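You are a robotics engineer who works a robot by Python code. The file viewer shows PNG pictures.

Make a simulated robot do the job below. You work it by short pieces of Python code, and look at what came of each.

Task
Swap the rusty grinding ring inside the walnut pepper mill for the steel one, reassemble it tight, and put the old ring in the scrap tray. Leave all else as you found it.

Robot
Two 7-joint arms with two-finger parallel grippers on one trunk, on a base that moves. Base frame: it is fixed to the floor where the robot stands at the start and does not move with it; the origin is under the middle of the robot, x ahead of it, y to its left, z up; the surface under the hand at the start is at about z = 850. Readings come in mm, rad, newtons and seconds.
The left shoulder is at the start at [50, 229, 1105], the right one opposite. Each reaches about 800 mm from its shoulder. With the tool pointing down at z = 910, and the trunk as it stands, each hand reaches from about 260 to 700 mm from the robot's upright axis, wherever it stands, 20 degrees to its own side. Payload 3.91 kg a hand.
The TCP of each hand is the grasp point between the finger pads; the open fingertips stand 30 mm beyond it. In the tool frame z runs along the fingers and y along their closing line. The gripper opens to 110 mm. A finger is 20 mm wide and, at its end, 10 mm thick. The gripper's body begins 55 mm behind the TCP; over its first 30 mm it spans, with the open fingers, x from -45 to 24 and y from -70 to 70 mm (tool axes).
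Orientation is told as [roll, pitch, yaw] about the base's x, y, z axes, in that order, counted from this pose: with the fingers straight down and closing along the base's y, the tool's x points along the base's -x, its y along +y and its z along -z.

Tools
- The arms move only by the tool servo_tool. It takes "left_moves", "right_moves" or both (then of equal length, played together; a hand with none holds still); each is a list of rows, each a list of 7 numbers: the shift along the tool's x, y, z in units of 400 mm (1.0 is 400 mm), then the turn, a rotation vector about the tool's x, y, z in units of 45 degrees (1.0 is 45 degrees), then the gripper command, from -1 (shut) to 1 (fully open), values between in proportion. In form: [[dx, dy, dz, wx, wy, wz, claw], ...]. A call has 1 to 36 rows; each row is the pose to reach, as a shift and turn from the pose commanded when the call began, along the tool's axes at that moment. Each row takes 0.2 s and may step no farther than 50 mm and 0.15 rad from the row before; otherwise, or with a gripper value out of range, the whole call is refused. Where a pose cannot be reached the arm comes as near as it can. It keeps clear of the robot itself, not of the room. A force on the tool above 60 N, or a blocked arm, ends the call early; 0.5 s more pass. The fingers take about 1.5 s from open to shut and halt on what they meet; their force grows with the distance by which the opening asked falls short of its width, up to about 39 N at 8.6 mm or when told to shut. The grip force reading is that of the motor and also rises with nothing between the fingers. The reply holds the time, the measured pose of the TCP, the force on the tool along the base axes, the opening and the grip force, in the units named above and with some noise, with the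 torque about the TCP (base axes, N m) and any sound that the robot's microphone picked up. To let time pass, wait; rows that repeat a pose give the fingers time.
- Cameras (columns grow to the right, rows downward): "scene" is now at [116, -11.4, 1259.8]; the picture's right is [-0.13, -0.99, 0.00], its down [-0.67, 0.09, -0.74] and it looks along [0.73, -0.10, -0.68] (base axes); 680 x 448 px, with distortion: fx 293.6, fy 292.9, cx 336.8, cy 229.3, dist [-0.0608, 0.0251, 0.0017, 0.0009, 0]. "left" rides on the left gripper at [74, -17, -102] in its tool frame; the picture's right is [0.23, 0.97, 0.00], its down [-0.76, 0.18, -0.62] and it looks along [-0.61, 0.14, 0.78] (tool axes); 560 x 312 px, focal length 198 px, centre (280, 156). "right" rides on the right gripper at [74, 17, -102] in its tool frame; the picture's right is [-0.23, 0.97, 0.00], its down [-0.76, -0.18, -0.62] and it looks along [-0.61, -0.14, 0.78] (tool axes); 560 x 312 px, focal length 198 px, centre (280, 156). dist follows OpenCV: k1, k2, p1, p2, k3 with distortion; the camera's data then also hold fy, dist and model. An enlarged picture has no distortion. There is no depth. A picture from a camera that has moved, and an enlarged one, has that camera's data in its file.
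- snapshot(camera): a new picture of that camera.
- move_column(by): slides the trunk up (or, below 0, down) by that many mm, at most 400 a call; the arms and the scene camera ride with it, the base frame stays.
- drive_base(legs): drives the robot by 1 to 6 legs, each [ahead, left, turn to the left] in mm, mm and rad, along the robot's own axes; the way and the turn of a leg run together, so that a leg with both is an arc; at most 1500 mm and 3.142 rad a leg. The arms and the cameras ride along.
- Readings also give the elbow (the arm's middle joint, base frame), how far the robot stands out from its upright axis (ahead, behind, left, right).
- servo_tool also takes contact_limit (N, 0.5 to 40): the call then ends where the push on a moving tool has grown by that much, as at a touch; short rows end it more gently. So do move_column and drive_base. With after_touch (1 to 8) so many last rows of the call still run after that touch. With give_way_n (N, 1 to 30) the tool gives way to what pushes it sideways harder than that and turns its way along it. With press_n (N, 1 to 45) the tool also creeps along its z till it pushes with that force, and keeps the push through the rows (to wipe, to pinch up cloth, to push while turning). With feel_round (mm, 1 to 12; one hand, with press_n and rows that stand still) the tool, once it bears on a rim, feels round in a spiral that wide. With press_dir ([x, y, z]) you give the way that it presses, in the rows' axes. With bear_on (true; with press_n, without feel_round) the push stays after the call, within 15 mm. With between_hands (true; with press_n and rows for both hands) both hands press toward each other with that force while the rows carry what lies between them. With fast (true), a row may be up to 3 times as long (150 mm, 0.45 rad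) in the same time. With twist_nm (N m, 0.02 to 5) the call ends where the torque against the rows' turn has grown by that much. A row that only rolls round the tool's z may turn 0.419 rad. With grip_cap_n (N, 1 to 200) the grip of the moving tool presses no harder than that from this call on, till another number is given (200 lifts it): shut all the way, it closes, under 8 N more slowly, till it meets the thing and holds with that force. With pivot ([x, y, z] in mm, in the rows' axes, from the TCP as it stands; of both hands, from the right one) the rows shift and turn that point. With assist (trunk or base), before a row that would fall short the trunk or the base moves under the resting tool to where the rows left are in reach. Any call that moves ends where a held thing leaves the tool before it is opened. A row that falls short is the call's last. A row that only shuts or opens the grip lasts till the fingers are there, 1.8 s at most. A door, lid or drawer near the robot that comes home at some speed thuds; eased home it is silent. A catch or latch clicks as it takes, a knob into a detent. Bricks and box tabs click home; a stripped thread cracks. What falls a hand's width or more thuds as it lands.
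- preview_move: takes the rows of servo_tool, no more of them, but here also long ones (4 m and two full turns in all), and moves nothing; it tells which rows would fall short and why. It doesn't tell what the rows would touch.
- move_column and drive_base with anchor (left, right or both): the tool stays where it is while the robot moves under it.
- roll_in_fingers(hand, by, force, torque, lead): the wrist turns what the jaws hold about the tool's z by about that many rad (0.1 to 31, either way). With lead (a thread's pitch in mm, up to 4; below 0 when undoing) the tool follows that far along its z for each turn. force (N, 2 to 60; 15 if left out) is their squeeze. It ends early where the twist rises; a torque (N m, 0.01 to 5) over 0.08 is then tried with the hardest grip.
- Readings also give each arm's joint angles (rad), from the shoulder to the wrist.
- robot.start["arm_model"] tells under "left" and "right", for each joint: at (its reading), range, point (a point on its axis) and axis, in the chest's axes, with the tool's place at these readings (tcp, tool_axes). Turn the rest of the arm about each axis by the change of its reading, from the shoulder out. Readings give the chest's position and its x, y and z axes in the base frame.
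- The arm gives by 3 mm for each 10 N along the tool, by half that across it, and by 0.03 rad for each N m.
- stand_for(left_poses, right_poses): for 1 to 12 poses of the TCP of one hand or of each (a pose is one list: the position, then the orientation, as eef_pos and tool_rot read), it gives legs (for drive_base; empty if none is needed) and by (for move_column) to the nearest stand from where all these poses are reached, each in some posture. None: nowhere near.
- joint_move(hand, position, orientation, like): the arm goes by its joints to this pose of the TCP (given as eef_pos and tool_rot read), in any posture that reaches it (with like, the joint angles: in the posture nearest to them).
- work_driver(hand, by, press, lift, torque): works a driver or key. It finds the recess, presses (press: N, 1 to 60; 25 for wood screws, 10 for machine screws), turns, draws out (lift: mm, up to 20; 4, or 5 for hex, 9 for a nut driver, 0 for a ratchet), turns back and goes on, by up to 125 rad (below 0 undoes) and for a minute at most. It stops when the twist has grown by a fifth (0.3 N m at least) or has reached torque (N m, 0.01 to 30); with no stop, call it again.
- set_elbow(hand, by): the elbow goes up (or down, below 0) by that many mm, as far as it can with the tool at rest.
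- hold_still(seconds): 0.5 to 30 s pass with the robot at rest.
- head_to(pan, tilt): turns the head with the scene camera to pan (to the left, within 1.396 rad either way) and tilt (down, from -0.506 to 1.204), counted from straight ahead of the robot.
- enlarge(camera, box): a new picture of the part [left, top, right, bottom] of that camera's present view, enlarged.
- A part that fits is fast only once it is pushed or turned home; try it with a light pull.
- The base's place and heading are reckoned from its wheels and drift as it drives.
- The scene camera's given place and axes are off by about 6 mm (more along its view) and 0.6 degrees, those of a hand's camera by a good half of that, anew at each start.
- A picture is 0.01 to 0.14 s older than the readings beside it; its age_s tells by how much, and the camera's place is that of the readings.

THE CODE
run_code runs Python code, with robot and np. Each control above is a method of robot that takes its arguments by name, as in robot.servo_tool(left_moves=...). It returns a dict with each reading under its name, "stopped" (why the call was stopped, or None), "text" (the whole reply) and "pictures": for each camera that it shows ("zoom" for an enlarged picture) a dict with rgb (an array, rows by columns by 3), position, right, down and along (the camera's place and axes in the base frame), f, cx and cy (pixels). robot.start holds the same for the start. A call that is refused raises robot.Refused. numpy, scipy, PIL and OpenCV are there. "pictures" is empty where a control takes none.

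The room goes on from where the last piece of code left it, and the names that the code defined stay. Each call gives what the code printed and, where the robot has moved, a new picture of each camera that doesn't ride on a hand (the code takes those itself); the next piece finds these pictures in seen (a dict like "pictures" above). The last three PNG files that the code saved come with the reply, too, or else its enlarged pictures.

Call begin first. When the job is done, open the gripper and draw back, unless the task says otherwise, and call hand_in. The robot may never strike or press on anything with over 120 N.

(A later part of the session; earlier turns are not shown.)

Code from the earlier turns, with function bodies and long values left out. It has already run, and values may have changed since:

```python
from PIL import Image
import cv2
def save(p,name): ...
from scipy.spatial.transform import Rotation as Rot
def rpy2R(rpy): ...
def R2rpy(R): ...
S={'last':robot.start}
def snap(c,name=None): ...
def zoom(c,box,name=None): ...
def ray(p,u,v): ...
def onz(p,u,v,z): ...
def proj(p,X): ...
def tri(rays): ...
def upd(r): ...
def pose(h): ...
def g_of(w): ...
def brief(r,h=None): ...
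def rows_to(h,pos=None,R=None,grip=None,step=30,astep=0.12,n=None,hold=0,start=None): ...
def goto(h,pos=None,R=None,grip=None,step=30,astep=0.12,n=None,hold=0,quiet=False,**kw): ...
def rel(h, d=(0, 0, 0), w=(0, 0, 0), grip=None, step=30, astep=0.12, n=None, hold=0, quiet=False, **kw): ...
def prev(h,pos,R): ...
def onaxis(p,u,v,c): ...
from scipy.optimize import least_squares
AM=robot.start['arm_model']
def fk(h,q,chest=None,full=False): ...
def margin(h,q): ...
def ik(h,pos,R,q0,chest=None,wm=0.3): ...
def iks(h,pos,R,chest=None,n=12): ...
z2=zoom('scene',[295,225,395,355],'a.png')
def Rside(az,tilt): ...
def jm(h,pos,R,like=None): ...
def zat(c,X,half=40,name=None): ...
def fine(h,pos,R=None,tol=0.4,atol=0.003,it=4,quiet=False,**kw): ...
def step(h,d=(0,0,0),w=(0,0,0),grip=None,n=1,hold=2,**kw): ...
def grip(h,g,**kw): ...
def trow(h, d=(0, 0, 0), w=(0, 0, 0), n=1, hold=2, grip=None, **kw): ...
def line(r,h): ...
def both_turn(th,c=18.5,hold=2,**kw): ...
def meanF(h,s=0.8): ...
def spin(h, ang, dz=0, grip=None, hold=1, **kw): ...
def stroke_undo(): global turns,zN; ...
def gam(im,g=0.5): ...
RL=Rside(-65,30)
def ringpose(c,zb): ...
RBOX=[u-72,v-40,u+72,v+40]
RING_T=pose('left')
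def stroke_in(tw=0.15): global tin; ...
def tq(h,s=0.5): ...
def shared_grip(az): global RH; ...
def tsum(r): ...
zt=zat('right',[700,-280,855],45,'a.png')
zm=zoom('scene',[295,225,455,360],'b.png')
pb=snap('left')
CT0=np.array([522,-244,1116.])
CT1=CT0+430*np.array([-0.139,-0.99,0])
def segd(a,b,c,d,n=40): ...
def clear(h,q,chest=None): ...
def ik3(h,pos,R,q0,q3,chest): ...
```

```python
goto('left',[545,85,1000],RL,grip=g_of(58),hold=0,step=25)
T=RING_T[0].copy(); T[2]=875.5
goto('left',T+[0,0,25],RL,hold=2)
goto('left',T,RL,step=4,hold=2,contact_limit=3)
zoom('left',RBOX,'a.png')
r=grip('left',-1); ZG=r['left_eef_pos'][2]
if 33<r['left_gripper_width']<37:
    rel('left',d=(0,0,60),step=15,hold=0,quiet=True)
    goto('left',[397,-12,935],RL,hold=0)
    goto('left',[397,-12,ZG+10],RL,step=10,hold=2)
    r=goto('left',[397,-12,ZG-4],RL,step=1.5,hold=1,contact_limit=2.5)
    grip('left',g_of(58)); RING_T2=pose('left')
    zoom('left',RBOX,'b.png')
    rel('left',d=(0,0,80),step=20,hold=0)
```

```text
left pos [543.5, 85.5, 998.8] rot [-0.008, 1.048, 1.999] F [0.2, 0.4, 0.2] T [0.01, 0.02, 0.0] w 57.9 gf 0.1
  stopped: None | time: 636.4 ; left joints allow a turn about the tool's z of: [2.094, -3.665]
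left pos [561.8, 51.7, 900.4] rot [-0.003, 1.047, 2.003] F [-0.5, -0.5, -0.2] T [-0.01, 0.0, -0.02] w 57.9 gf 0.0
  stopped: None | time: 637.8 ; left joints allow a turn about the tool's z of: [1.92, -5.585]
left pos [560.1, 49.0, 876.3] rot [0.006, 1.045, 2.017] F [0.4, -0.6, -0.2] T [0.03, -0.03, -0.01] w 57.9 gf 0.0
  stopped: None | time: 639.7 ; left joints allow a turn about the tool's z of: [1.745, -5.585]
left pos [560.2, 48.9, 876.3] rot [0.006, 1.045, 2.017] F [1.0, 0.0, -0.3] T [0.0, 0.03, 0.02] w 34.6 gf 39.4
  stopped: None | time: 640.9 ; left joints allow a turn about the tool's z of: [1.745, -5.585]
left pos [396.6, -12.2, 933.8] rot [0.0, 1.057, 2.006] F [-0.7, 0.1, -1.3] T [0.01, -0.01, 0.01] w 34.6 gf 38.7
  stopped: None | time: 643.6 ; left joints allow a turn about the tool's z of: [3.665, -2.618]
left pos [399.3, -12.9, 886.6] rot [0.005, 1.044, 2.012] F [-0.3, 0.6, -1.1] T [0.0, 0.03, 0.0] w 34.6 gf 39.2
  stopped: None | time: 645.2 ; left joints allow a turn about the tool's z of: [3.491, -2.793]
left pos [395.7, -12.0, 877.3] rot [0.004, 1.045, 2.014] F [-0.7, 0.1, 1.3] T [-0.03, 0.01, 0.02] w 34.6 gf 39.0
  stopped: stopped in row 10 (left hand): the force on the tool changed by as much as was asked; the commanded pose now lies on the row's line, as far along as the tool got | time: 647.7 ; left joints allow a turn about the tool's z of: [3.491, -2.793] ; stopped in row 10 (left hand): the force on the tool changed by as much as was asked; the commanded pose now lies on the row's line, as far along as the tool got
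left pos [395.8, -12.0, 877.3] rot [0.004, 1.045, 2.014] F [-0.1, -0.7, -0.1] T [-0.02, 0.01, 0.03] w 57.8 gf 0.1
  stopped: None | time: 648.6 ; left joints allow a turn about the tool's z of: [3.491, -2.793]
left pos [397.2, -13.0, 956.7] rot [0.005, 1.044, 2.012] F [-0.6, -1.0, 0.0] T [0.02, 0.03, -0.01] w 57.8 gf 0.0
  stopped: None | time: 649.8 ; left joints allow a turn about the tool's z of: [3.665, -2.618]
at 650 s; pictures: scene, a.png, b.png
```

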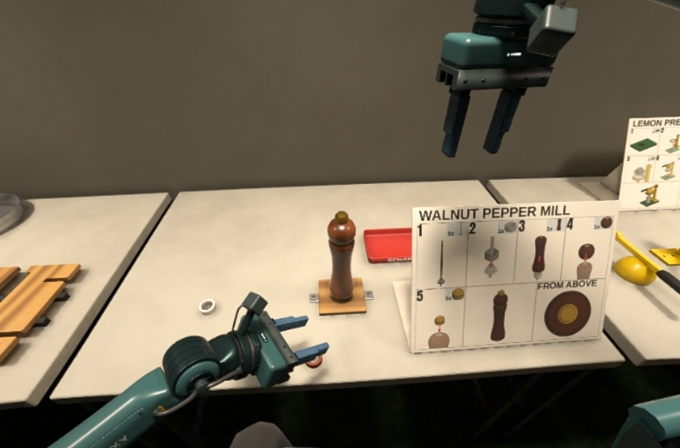

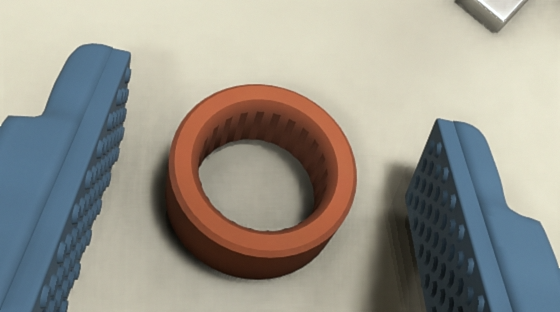

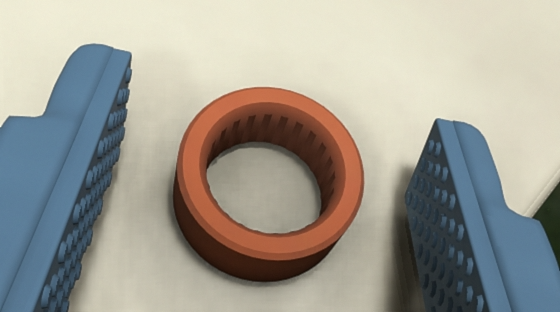

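```python
goto('left',[400,100,1100],RL,hold=0,quiet=True)
goto('left',[400,240,1180],Rside(-45,35),hold=0); print(S['last']['left_elbow'])
goto('right',[403,-26,1200],[0,0,0],grip=g_of(60),hold=0)
goto('right',[403,-26,925],[0,0,0],hold=2,step=25)
zo=zat('right',[403,-26,860],40,'a.png'); print(proj(zo,[403,-26,866]))
```

```text
left pos [402.2, 237.2, 1181.2] rot [0.003, 0.961, 2.358] F [-0.1, 0.8, 0.9] T [0.01, -0.01, 0.02] w 57.8 gf 0.0
  stopped: None | time: 653.3 ; left joints allow a turn about the tool's z of: [2.793, -5.585]
[59.5, 540.8, 1294.8]
right pos [403.4, -25.3, 1198.5] rot [-0.002, -0.001, -0.006] F [-0.6, -0.7, 0.3] T [0.02, -0.01, -0.03] w 59.9 gf 0.0
  stopped: None | time: 655.5 ; right joints allow a turn about the tool's z of: [2.269, -4.363]
right pos [401.2, -23.9, 926.1] rot [-0.001, -0.003, 0.002] F [-0.2, 0.2, -0.2] T [0.01, -0.02, 0.02] w 59.9 gf 0.1
  stopped: None | time: 658.1 ; right joints allow a turn about the tool's z of: [1.571, -4.363]
[282.927 167.749]
at 658 s; pictures: scene, a.png
```

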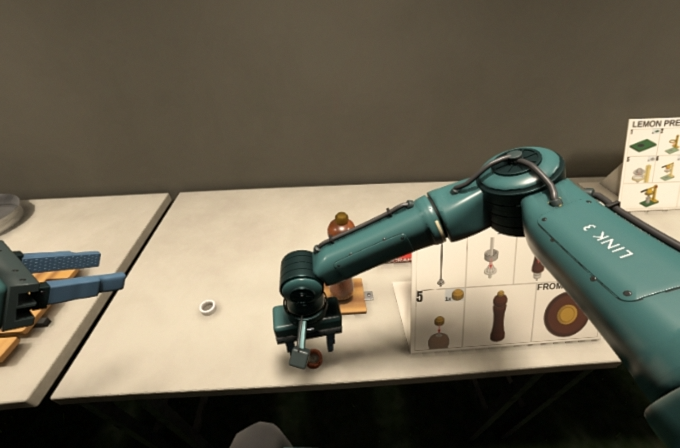

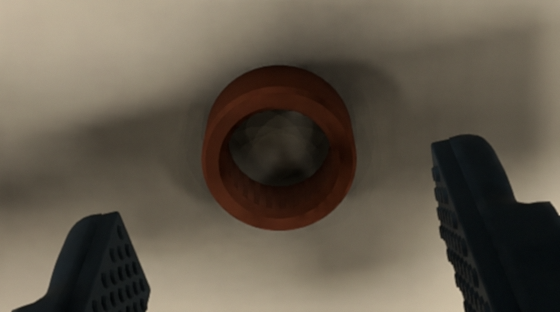

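```python
c=onz(zo,279,158,866); print(c)
goto('right',[c[0],c[1],895],[0,0,0],step=10,hold=2)
goto('right',[c[0],c[1],884],[0,0,0],step=3,hold=2,contact_limit=3)
r=grip('right',-1); ZR=r['right_eef_pos'][2]
rel('right',d=(0,0,60),step=15,hold=0,quiet=True)
goto('right',[400,-40,1240],[0,0,0],hold=0)
goto('right',[440,-262,1250],[0,0,-1.57],hold=1); print(S['last']['right_joint angles'],S['last']['right_elbow'],meanF('right'))
zat('right',pose('right')[0]-[0,0,25],50,'a.png')
```

```text
[400.509 -26.298 866.   ]
right pos [401.2, -28.0, 893.6] rot [-0.001, -0.003, 0.002] F [0.1, -0.1, -0.3] T [-0.02, 0.0, 0.03] w 59.9 gf 0.1
  stopped: None | time: 659.4 ; right joints allow a turn about the tool's z of: [1.571, -4.363]
right pos [401.9, -27.0, 884.9] rot [0.0, 0.006, 0.004] F [0.0, 0.4, 0.2] T [-0.04, 0.01, -0.01] w 59.9 gf 0.2
  stopped: None | time: 660.8 ; right joints allow a turn about the tool's z of: [1.571, -4.363]
right pos [401.9, -27.1, 885.1] rot [0.007, 0.006, 0.003] F [0.9, -0.2, -0.3] T [-0.01, 0.02, 0.01] w 34.9 gf 39.3
  stopped: None | time: 662.0 ; right joints allow a turn about the tool's z of: [1.571, -4.363]
right pos [400.8, -40.4, 1239.5] rot [0.003, 0.004, 0.004] F [-0.2, 1.4, -0.2] T [0.02, -0.02, -0.01] w 34.9 gf 39.1
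  stopped: None | time: 665.7 ; right joints allow a turn about the tool's z of: [2.269, -4.363]
right pos [438.3, -260.5, 1250.3] rot [0.005, -0.001, -1.576] F [-0.2, 0.0, -1.6] T [0.01, 0.0, 0.02] w 34.9 gf 39.1
  stopped: None | time: 669.1 ; right joints allow a turn about the tool's z of: [0.698, -5.411]
[2.244, 0.901, -1.937, 1.751, 1.991, -1.674, 2.372] [216.9, -463.2, 1402.8] [-0.19  0.05 -0.65]
at 670 s; pictures: scene, a.png
```

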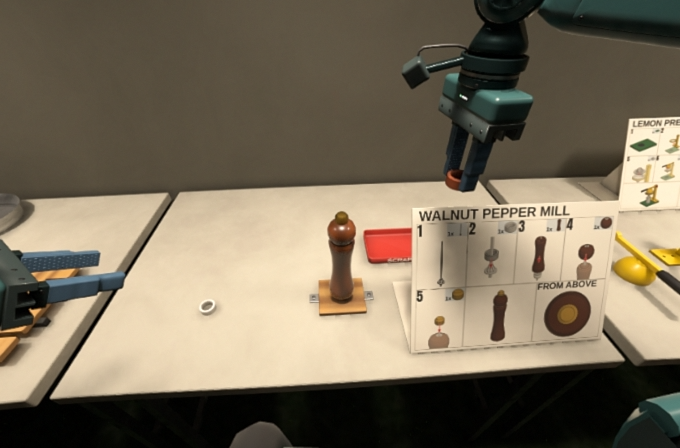

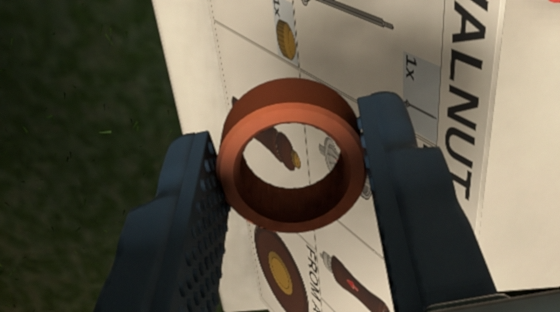

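```python
r=upd(robot.drive_base(legs=[[120,0,0]])); print(r['text'])
goto('left',[330,170,1130],Rside(-90,40),hold=2)
pb=snap('left'); Image.fromarray(cv2.resize(gam(pb['rgb'],0.5),None,fx=2,fy=2)).save('a.png'); print(pb['position'])
```

```text
time: 671.5
left_eef_pos: [524.8, 237.2, 1180.7]
left_tool_rot: [0.003, 0.959, 2.356]
left_ft_force: [-0.4, 0.2, 0.0]
left_torque: [0.0, 0.0, 0.03]
left_gripper_width: 57.8
left_grasp_force: 0.0
left_joint angles: [0.449, 1.637, -0.426, 2.354, -1.463, 0.586, -0.058]
left_elbow: [184.4, 539.2, 1294.4]
right_eef_pos: [559.8, -261.1, 1249.7]
right_tool_rot: [0.005, -0.001, -1.574]
right_ft_force: [-0.3, 0.5, -0.9]
right_torque: [0.01, 0.02, 0.0]
right_gripper_width: 34.9
right_grasp_force: 38.5
right_joint angles: [2.244, 0.901, -1.937, 1.752, 1.991, -1.674, 2.37]
right_elbow: [335.0, -463.6, 1402.6]
trunk travel left (down, up): [-497.0, 6.0]
robot x, y, heading: [122.6, -0.9, 0.003]
stands out: [495.0, 295.0, 604.0, 531.0]
chest position: [121.5, 0.2, 1276.3]
chest axes: [[1.0, -0.0011, -0.0008], [0.0011, 1.0, 0.0001], [0.0008, -0.0001, 1.0]]
head pan, tilt: [-0.201, 0.702]
left pos [424.6, 199.8, 1152.9] rot [-0.012, 0.916, 1.938] F [0.0, -0.9, -0.9] T [0.01, 0.01, -0.03] w 57.8 gf 0.1
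  stopped: None | time: 672.8 ; left hand out of reach, approached as far as the arm can: row 5 (row 5: joint 4 at its end (1 is at the shoulder); short by 23.0 mm and 0.087 rad) ; left joints allow a turn about the tool's z of: [2.269, -5.585]
[ 426.2  240.3 1272.4]
at 673 s; pictures: scene, a.png
```

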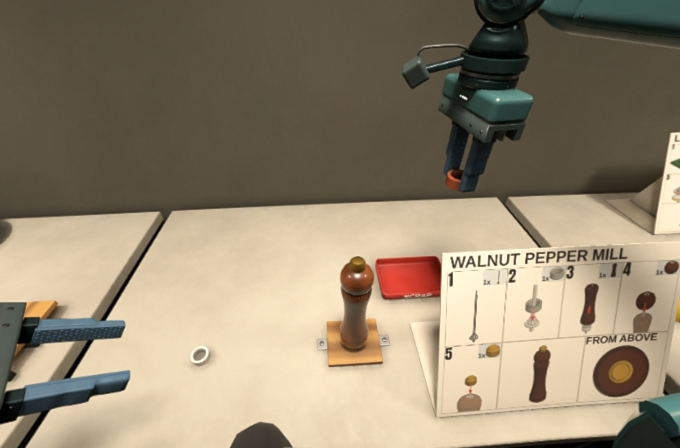

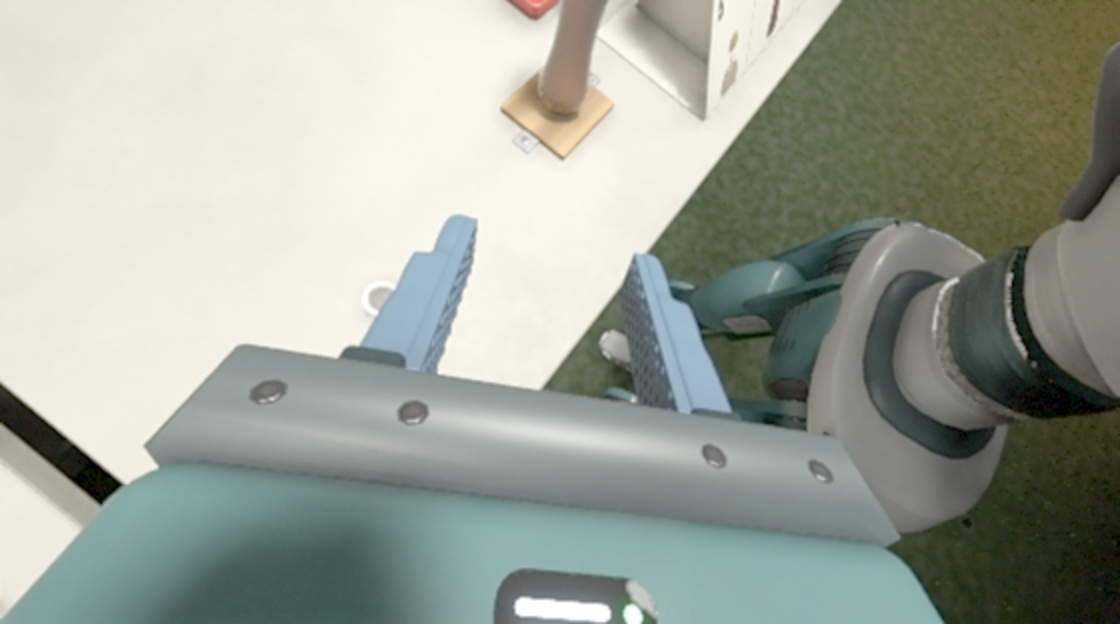

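```python
print('pelvis',onz(pb,410,180,950),onz(pb,410,180,1000))
r=upd(robot.drive_base(legs=[[55,0,0]])); print(r['stopped'],r['robot x, y, heading'],r['chest position'])
goto('right',[700,-262,1220],[0,0,-1.57],hold=1)
r=upd(robot.set_elbow(hand='right',by=80)); brief(r,'right'); print(r['right_joint angles'],r['right_elbow'])
ps=snap('scene'); print('card TL',proj(ps,CT0),'nut',proj(ps,[545,-114,1106]),'tray',proj(ps,[757,-226,868]),proj(ps,[639,-207,868]))
pr=snap('right','a.png'); print([proj(pr,X).round() for X in ([757,-226,868],[639,-207,868],[700,-262,852],CT0)])
```

```text
pelvis [181.946  54.317 950.   ] [ 219.826   83.16  1000.   ]
None [174.8, 2.0, 0.0] [173.7, 0.0, 1276.9]
right pos [701.2, -261.2, 1218.4] rot [-0.001, 0.0, -1.569] F [0.1, -0.2, -0.8] T [0.0, -0.01, -0.02] w 34.9 gf 39.0
  stopped: None | time: 675.8 ; right joints allow a turn about the tool's z of: [0.873, -5.236]
right pos [701.3, -261.5, 1217.6] rot [-0.001, 0.0, -1.569] F [-0.5, 0.1, -0.9] T [-0.02, 0.02, -0.04] w 34.9 gf 39.4
  stopped: None | time: 677.1
[2.381, 0.501, -2.539, 1.377, 2.368, -1.328, 1.988] [426.0, -369.2, 1466.1]
card TL [460.049 278.161] nut [367.311 284.998] tray [380.198 273.568] [388.342 313.799]
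[array([304.,  18.]), array([241.,  23.]), array([279.,  45.]), array([120., 113.])]
at 677 s; pictures: scene, a.png
```

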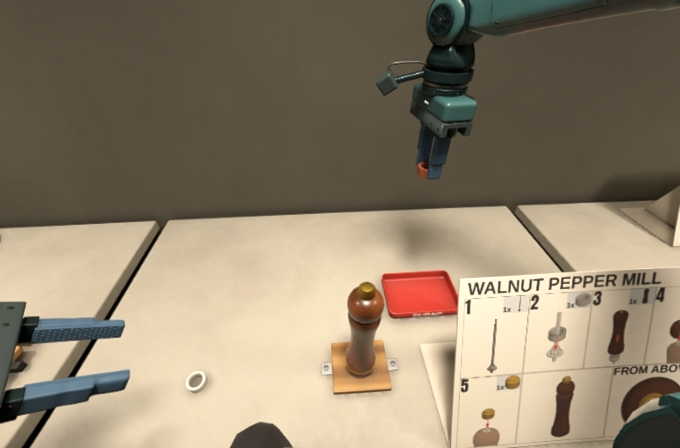

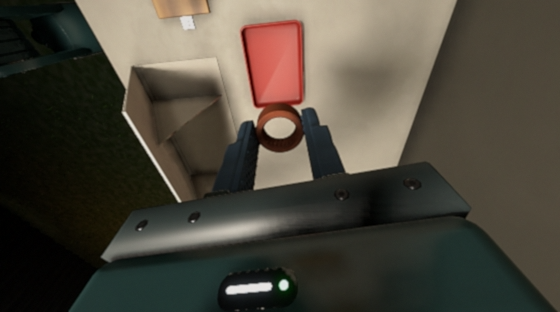

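```python
def elb():
    r=S['last']; q=np.array(r['right_joint angles']); cl=clear('right',q); print('   z',r['right_eef_pos'],'q3',q[2],'elbow',r['right_elbow'],'clear',cl,r['stopped'] or ''); return q,cl
for z in [1130,1050,1000,960,930,908]:
    r=goto('right',[698,-265,z],[0,0,-1.57],step=25,hold=0,quiet=True); q,cl=elb()
    if r['stopped']: break
    if q[2]>-2.3:
        upd(robot.set_elbow(hand='right',by=40)); q,cl=elb()
    if cl[0]<85: break
snap('right','a.png')
```

```text
z [697.1, -264.7, 1132.5] q3 -2.365 elbow [446.8, -404.9, 1406.9] clear [255. 283. 305.] 
   z [698.1, -266.4, 1049.8] q3 -2.142 elbow [460.2, -419.8, 1336.0] clear [187. 224. 255.] 
   z [697.3, -264.9, 1050.8] q3 -2.419 elbow [465.6, -397.5, 1377.5] clear [200. 254. 254.] 
   z [699.4, -264.6, 998.9] q3 -2.265 elbow [470.0, -407.0, 1327.1] clear [161. 213. 231.] 
   z [699.4, -264.2, 999.3] q3 -2.534 elbow [480.5, -377.0, 1362.6] clear [172. 242. 231.] 
   z [699.4, -265.0, 960.3] q3 -2.45 elbow [489.3, -387.4, 1329.0] clear [146. 210. 220.] 
   z [696.1, -265.0, 928.5] q3 -2.335 elbow [490.6, -392.7, 1294.9] clear [121. 179. 210.] 
   z [696.6, -265.5, 909.4] q3 -2.278 elbow [488.7, -392.3, 1274.5] clear [108. 160. 210.] 
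   z [696.8, -265.7, 909.9] q3 -2.552 elbow [504.4, -363.2, 1305.2] clear [124. 192. 209.]
at 686 s; pictures: scene, a.png
```

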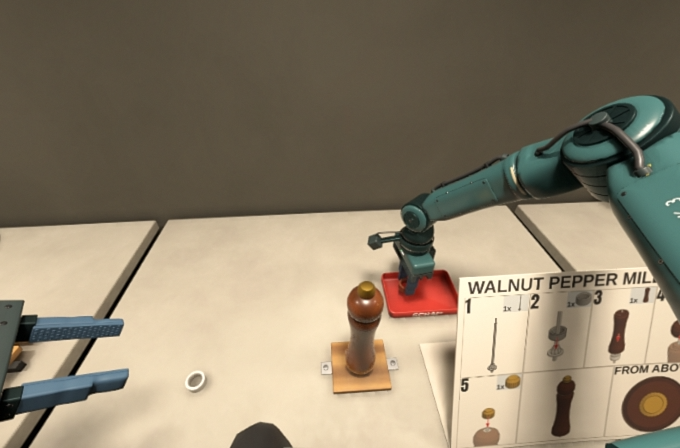

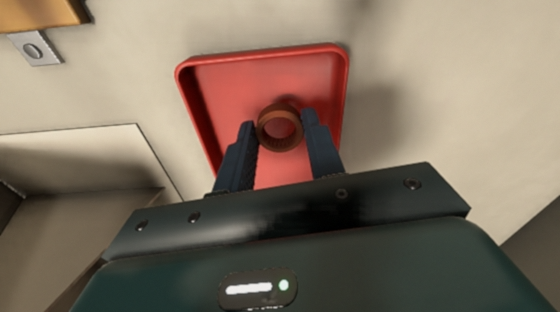

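```python
r=goto('right',[697,-265,882],[0,0,-1.57],step=4,hold=0,contact_limit=2.5); q,cl=elb()
if q[2]>-2.35: upd(robot.set_elbow(hand='right',by=30)); elb()
r=trow('right',grip=g_of(54),hold=0); line(r,'right'); elb()
snap('right','a.png')
r=goto('right',[697,-265,1000],[0,0,-1.57],step=30,hold=0,quiet=True); elb()
zat('right',[697,-285,855],60,'b.png')
r=goto('right',[697,-265,1250],[0,0,-1.57],step=35,hold=0,quiet=True); elb()
```

```text
right pos [697.8, -265.8, 888.2] rot [0.001, 0.002, -1.576] F [-0.4, 0.0, -0.5] T [0.03, 0.0, -0.02] w 34.9 gf 39.4
  stopped: stopped in row 6 (right hand): the force on the tool changed by as much as was asked; the commanded pose now lies on the row's line, as far along as the tool got | time: 687.8 ; right joints allow a turn about the tool's z of: [0.873, -5.061] ; stopped in row 6 (right hand): the force on the tool changed by as much as was asked; the commanded pose now lies on the row's line, as far along as the tool got
   z [697.8, -265.8, 888.2] q3 -2.456 elbow [501.1, -369.6, 1278.9] clear [107. 164. 207.] stopped in row 6 (right hand): the force on the tool changed by as much as was asked; the commanded pose now lies on the row's line, as far along as the tool got
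[697.8, -265.8, 888.2] [0.001, 0.002, -1.576] F [-0.5, 0.1, 0.7] T [-0.01, 0.01, 0.02] w 54.1  
   z [697.8, -265.8, 888.2] q3 -2.456 elbow [499.6, -370.2, 1279.8] clear [107. 164. 207.] 
   z [698.0, -262.2, 1003.1] q3 -2.189 elbow [468.8, -417.0, 1313.2] clear [155. 200. 231.] 
   z [696.7, -267.0, 1251.1] q3 -2.012 elbow [432.8, -413.5, 1406.5] clear [298. 284. 386.]
at 692 s; pictures: scene, a.png, b.png
```

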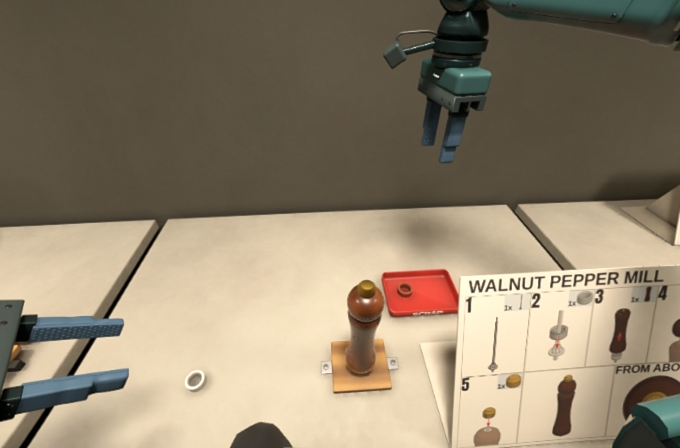

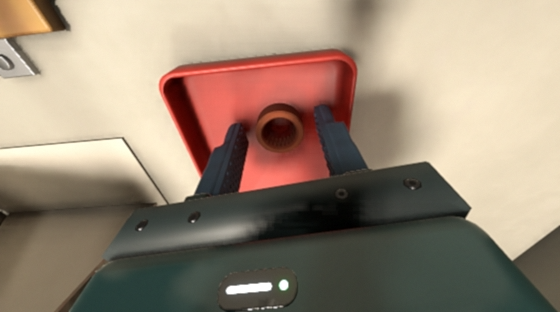

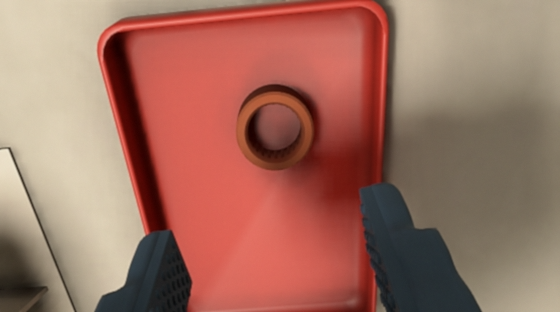

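```python
goto('right',[600,-290,1280],[0,0,-1.0],grip=1,hold=0,quiet=True)
grip('left',1)
r=upd(robot.drive_base(legs=[[-175,0,0]])); print(r['stopped'],r['robot x, y, heading'],r['chest position'])
r=upd(robot.head_to(pan=-0.2,tilt=0.6))
pe=snap('scene')
zE=zoom('scene',[295,225,395,355])
Image.fromarray(np.hstack([z2['rgb'][:,180:580],zE['rgb'][:,180:580]])).save('a.png')
print(z2['position'],zE['position'])
print('white',proj(pe,[571.5,202.6,852]),'card',proj(pe,CT0),proj(pe,[376.3,-226,850]),proj(pe,[316.8,-652.9,850]))
zoom('scene',[315,235,420,305],'b.png'); brief(r)
```

```text
left pos [478.3, 200.8, 1152.0] rot [-0.01, 0.916, 1.941] F [0.9, 0.1, 0.2] T [0.01, -0.02, 0.0] w 110.0 gf 0.1
  stopped: None | time: 694.6 ; left joints allow a turn about the tool's z of: [2.269, -5.411]
None [-2.2, -1.9, -0.005] [-2.0, 0.6, 1272.9]
[ 120.8  -18.6 1422.4] [ 119.2  -18.8 1440.4]
white [202.028 343.503] card [410.834 239.871] [412.273 390.487] [611.883 374.241]
left pos [303.2, 200.0, 1152.0] rot [-0.01, 0.913, 1.936] F [-0.2, -0.3, -0.4] T [0.01, 0.01, -0.03] w 110.0 gf 0.1
right pos [423.1, -290.4, 1277.3] rot [0.001, -0.005, -1.007] F [0.1, -0.7, -0.3] T [0.0, 0.03, 0.0] w 110.2 gf 0.0
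  stopped: None | time: 697.5
at 698 s; pictures: scene, a.png, b.png
```

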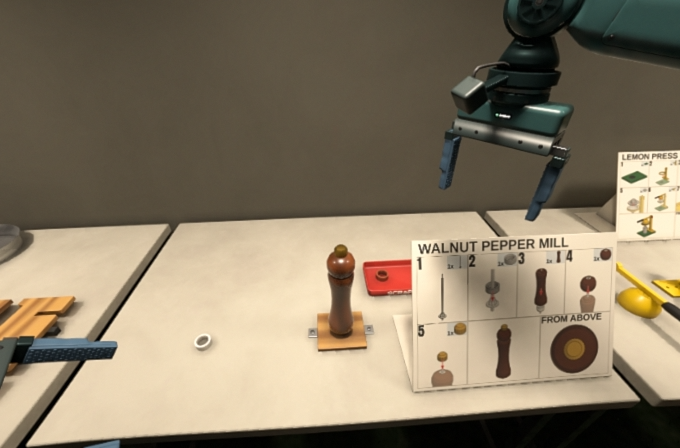

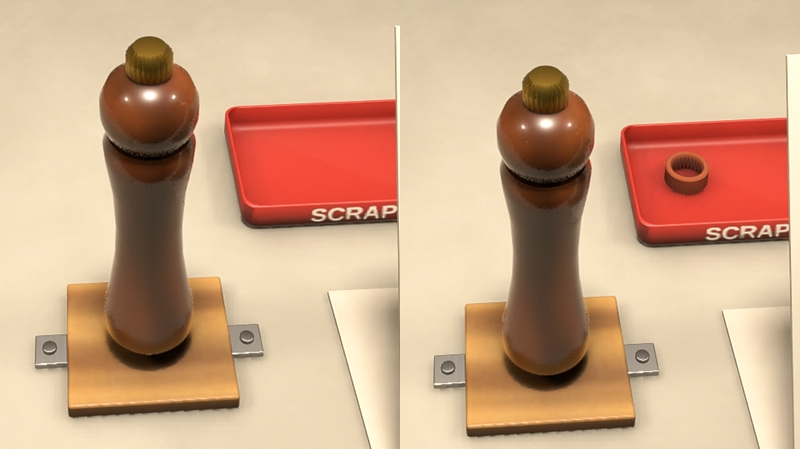

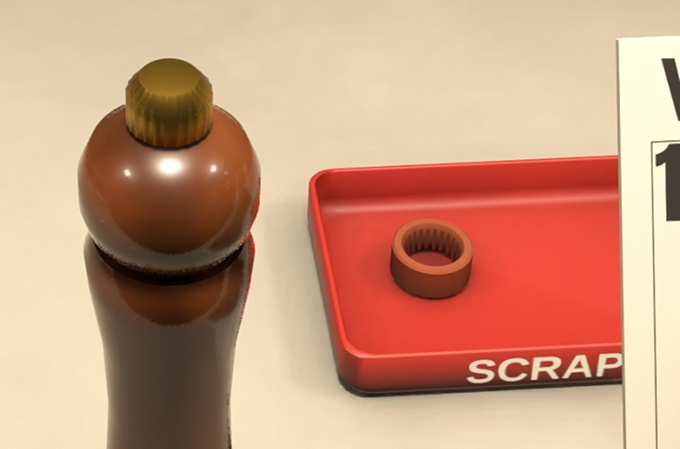

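Request:
hand_in()

```text
Handed in.
```

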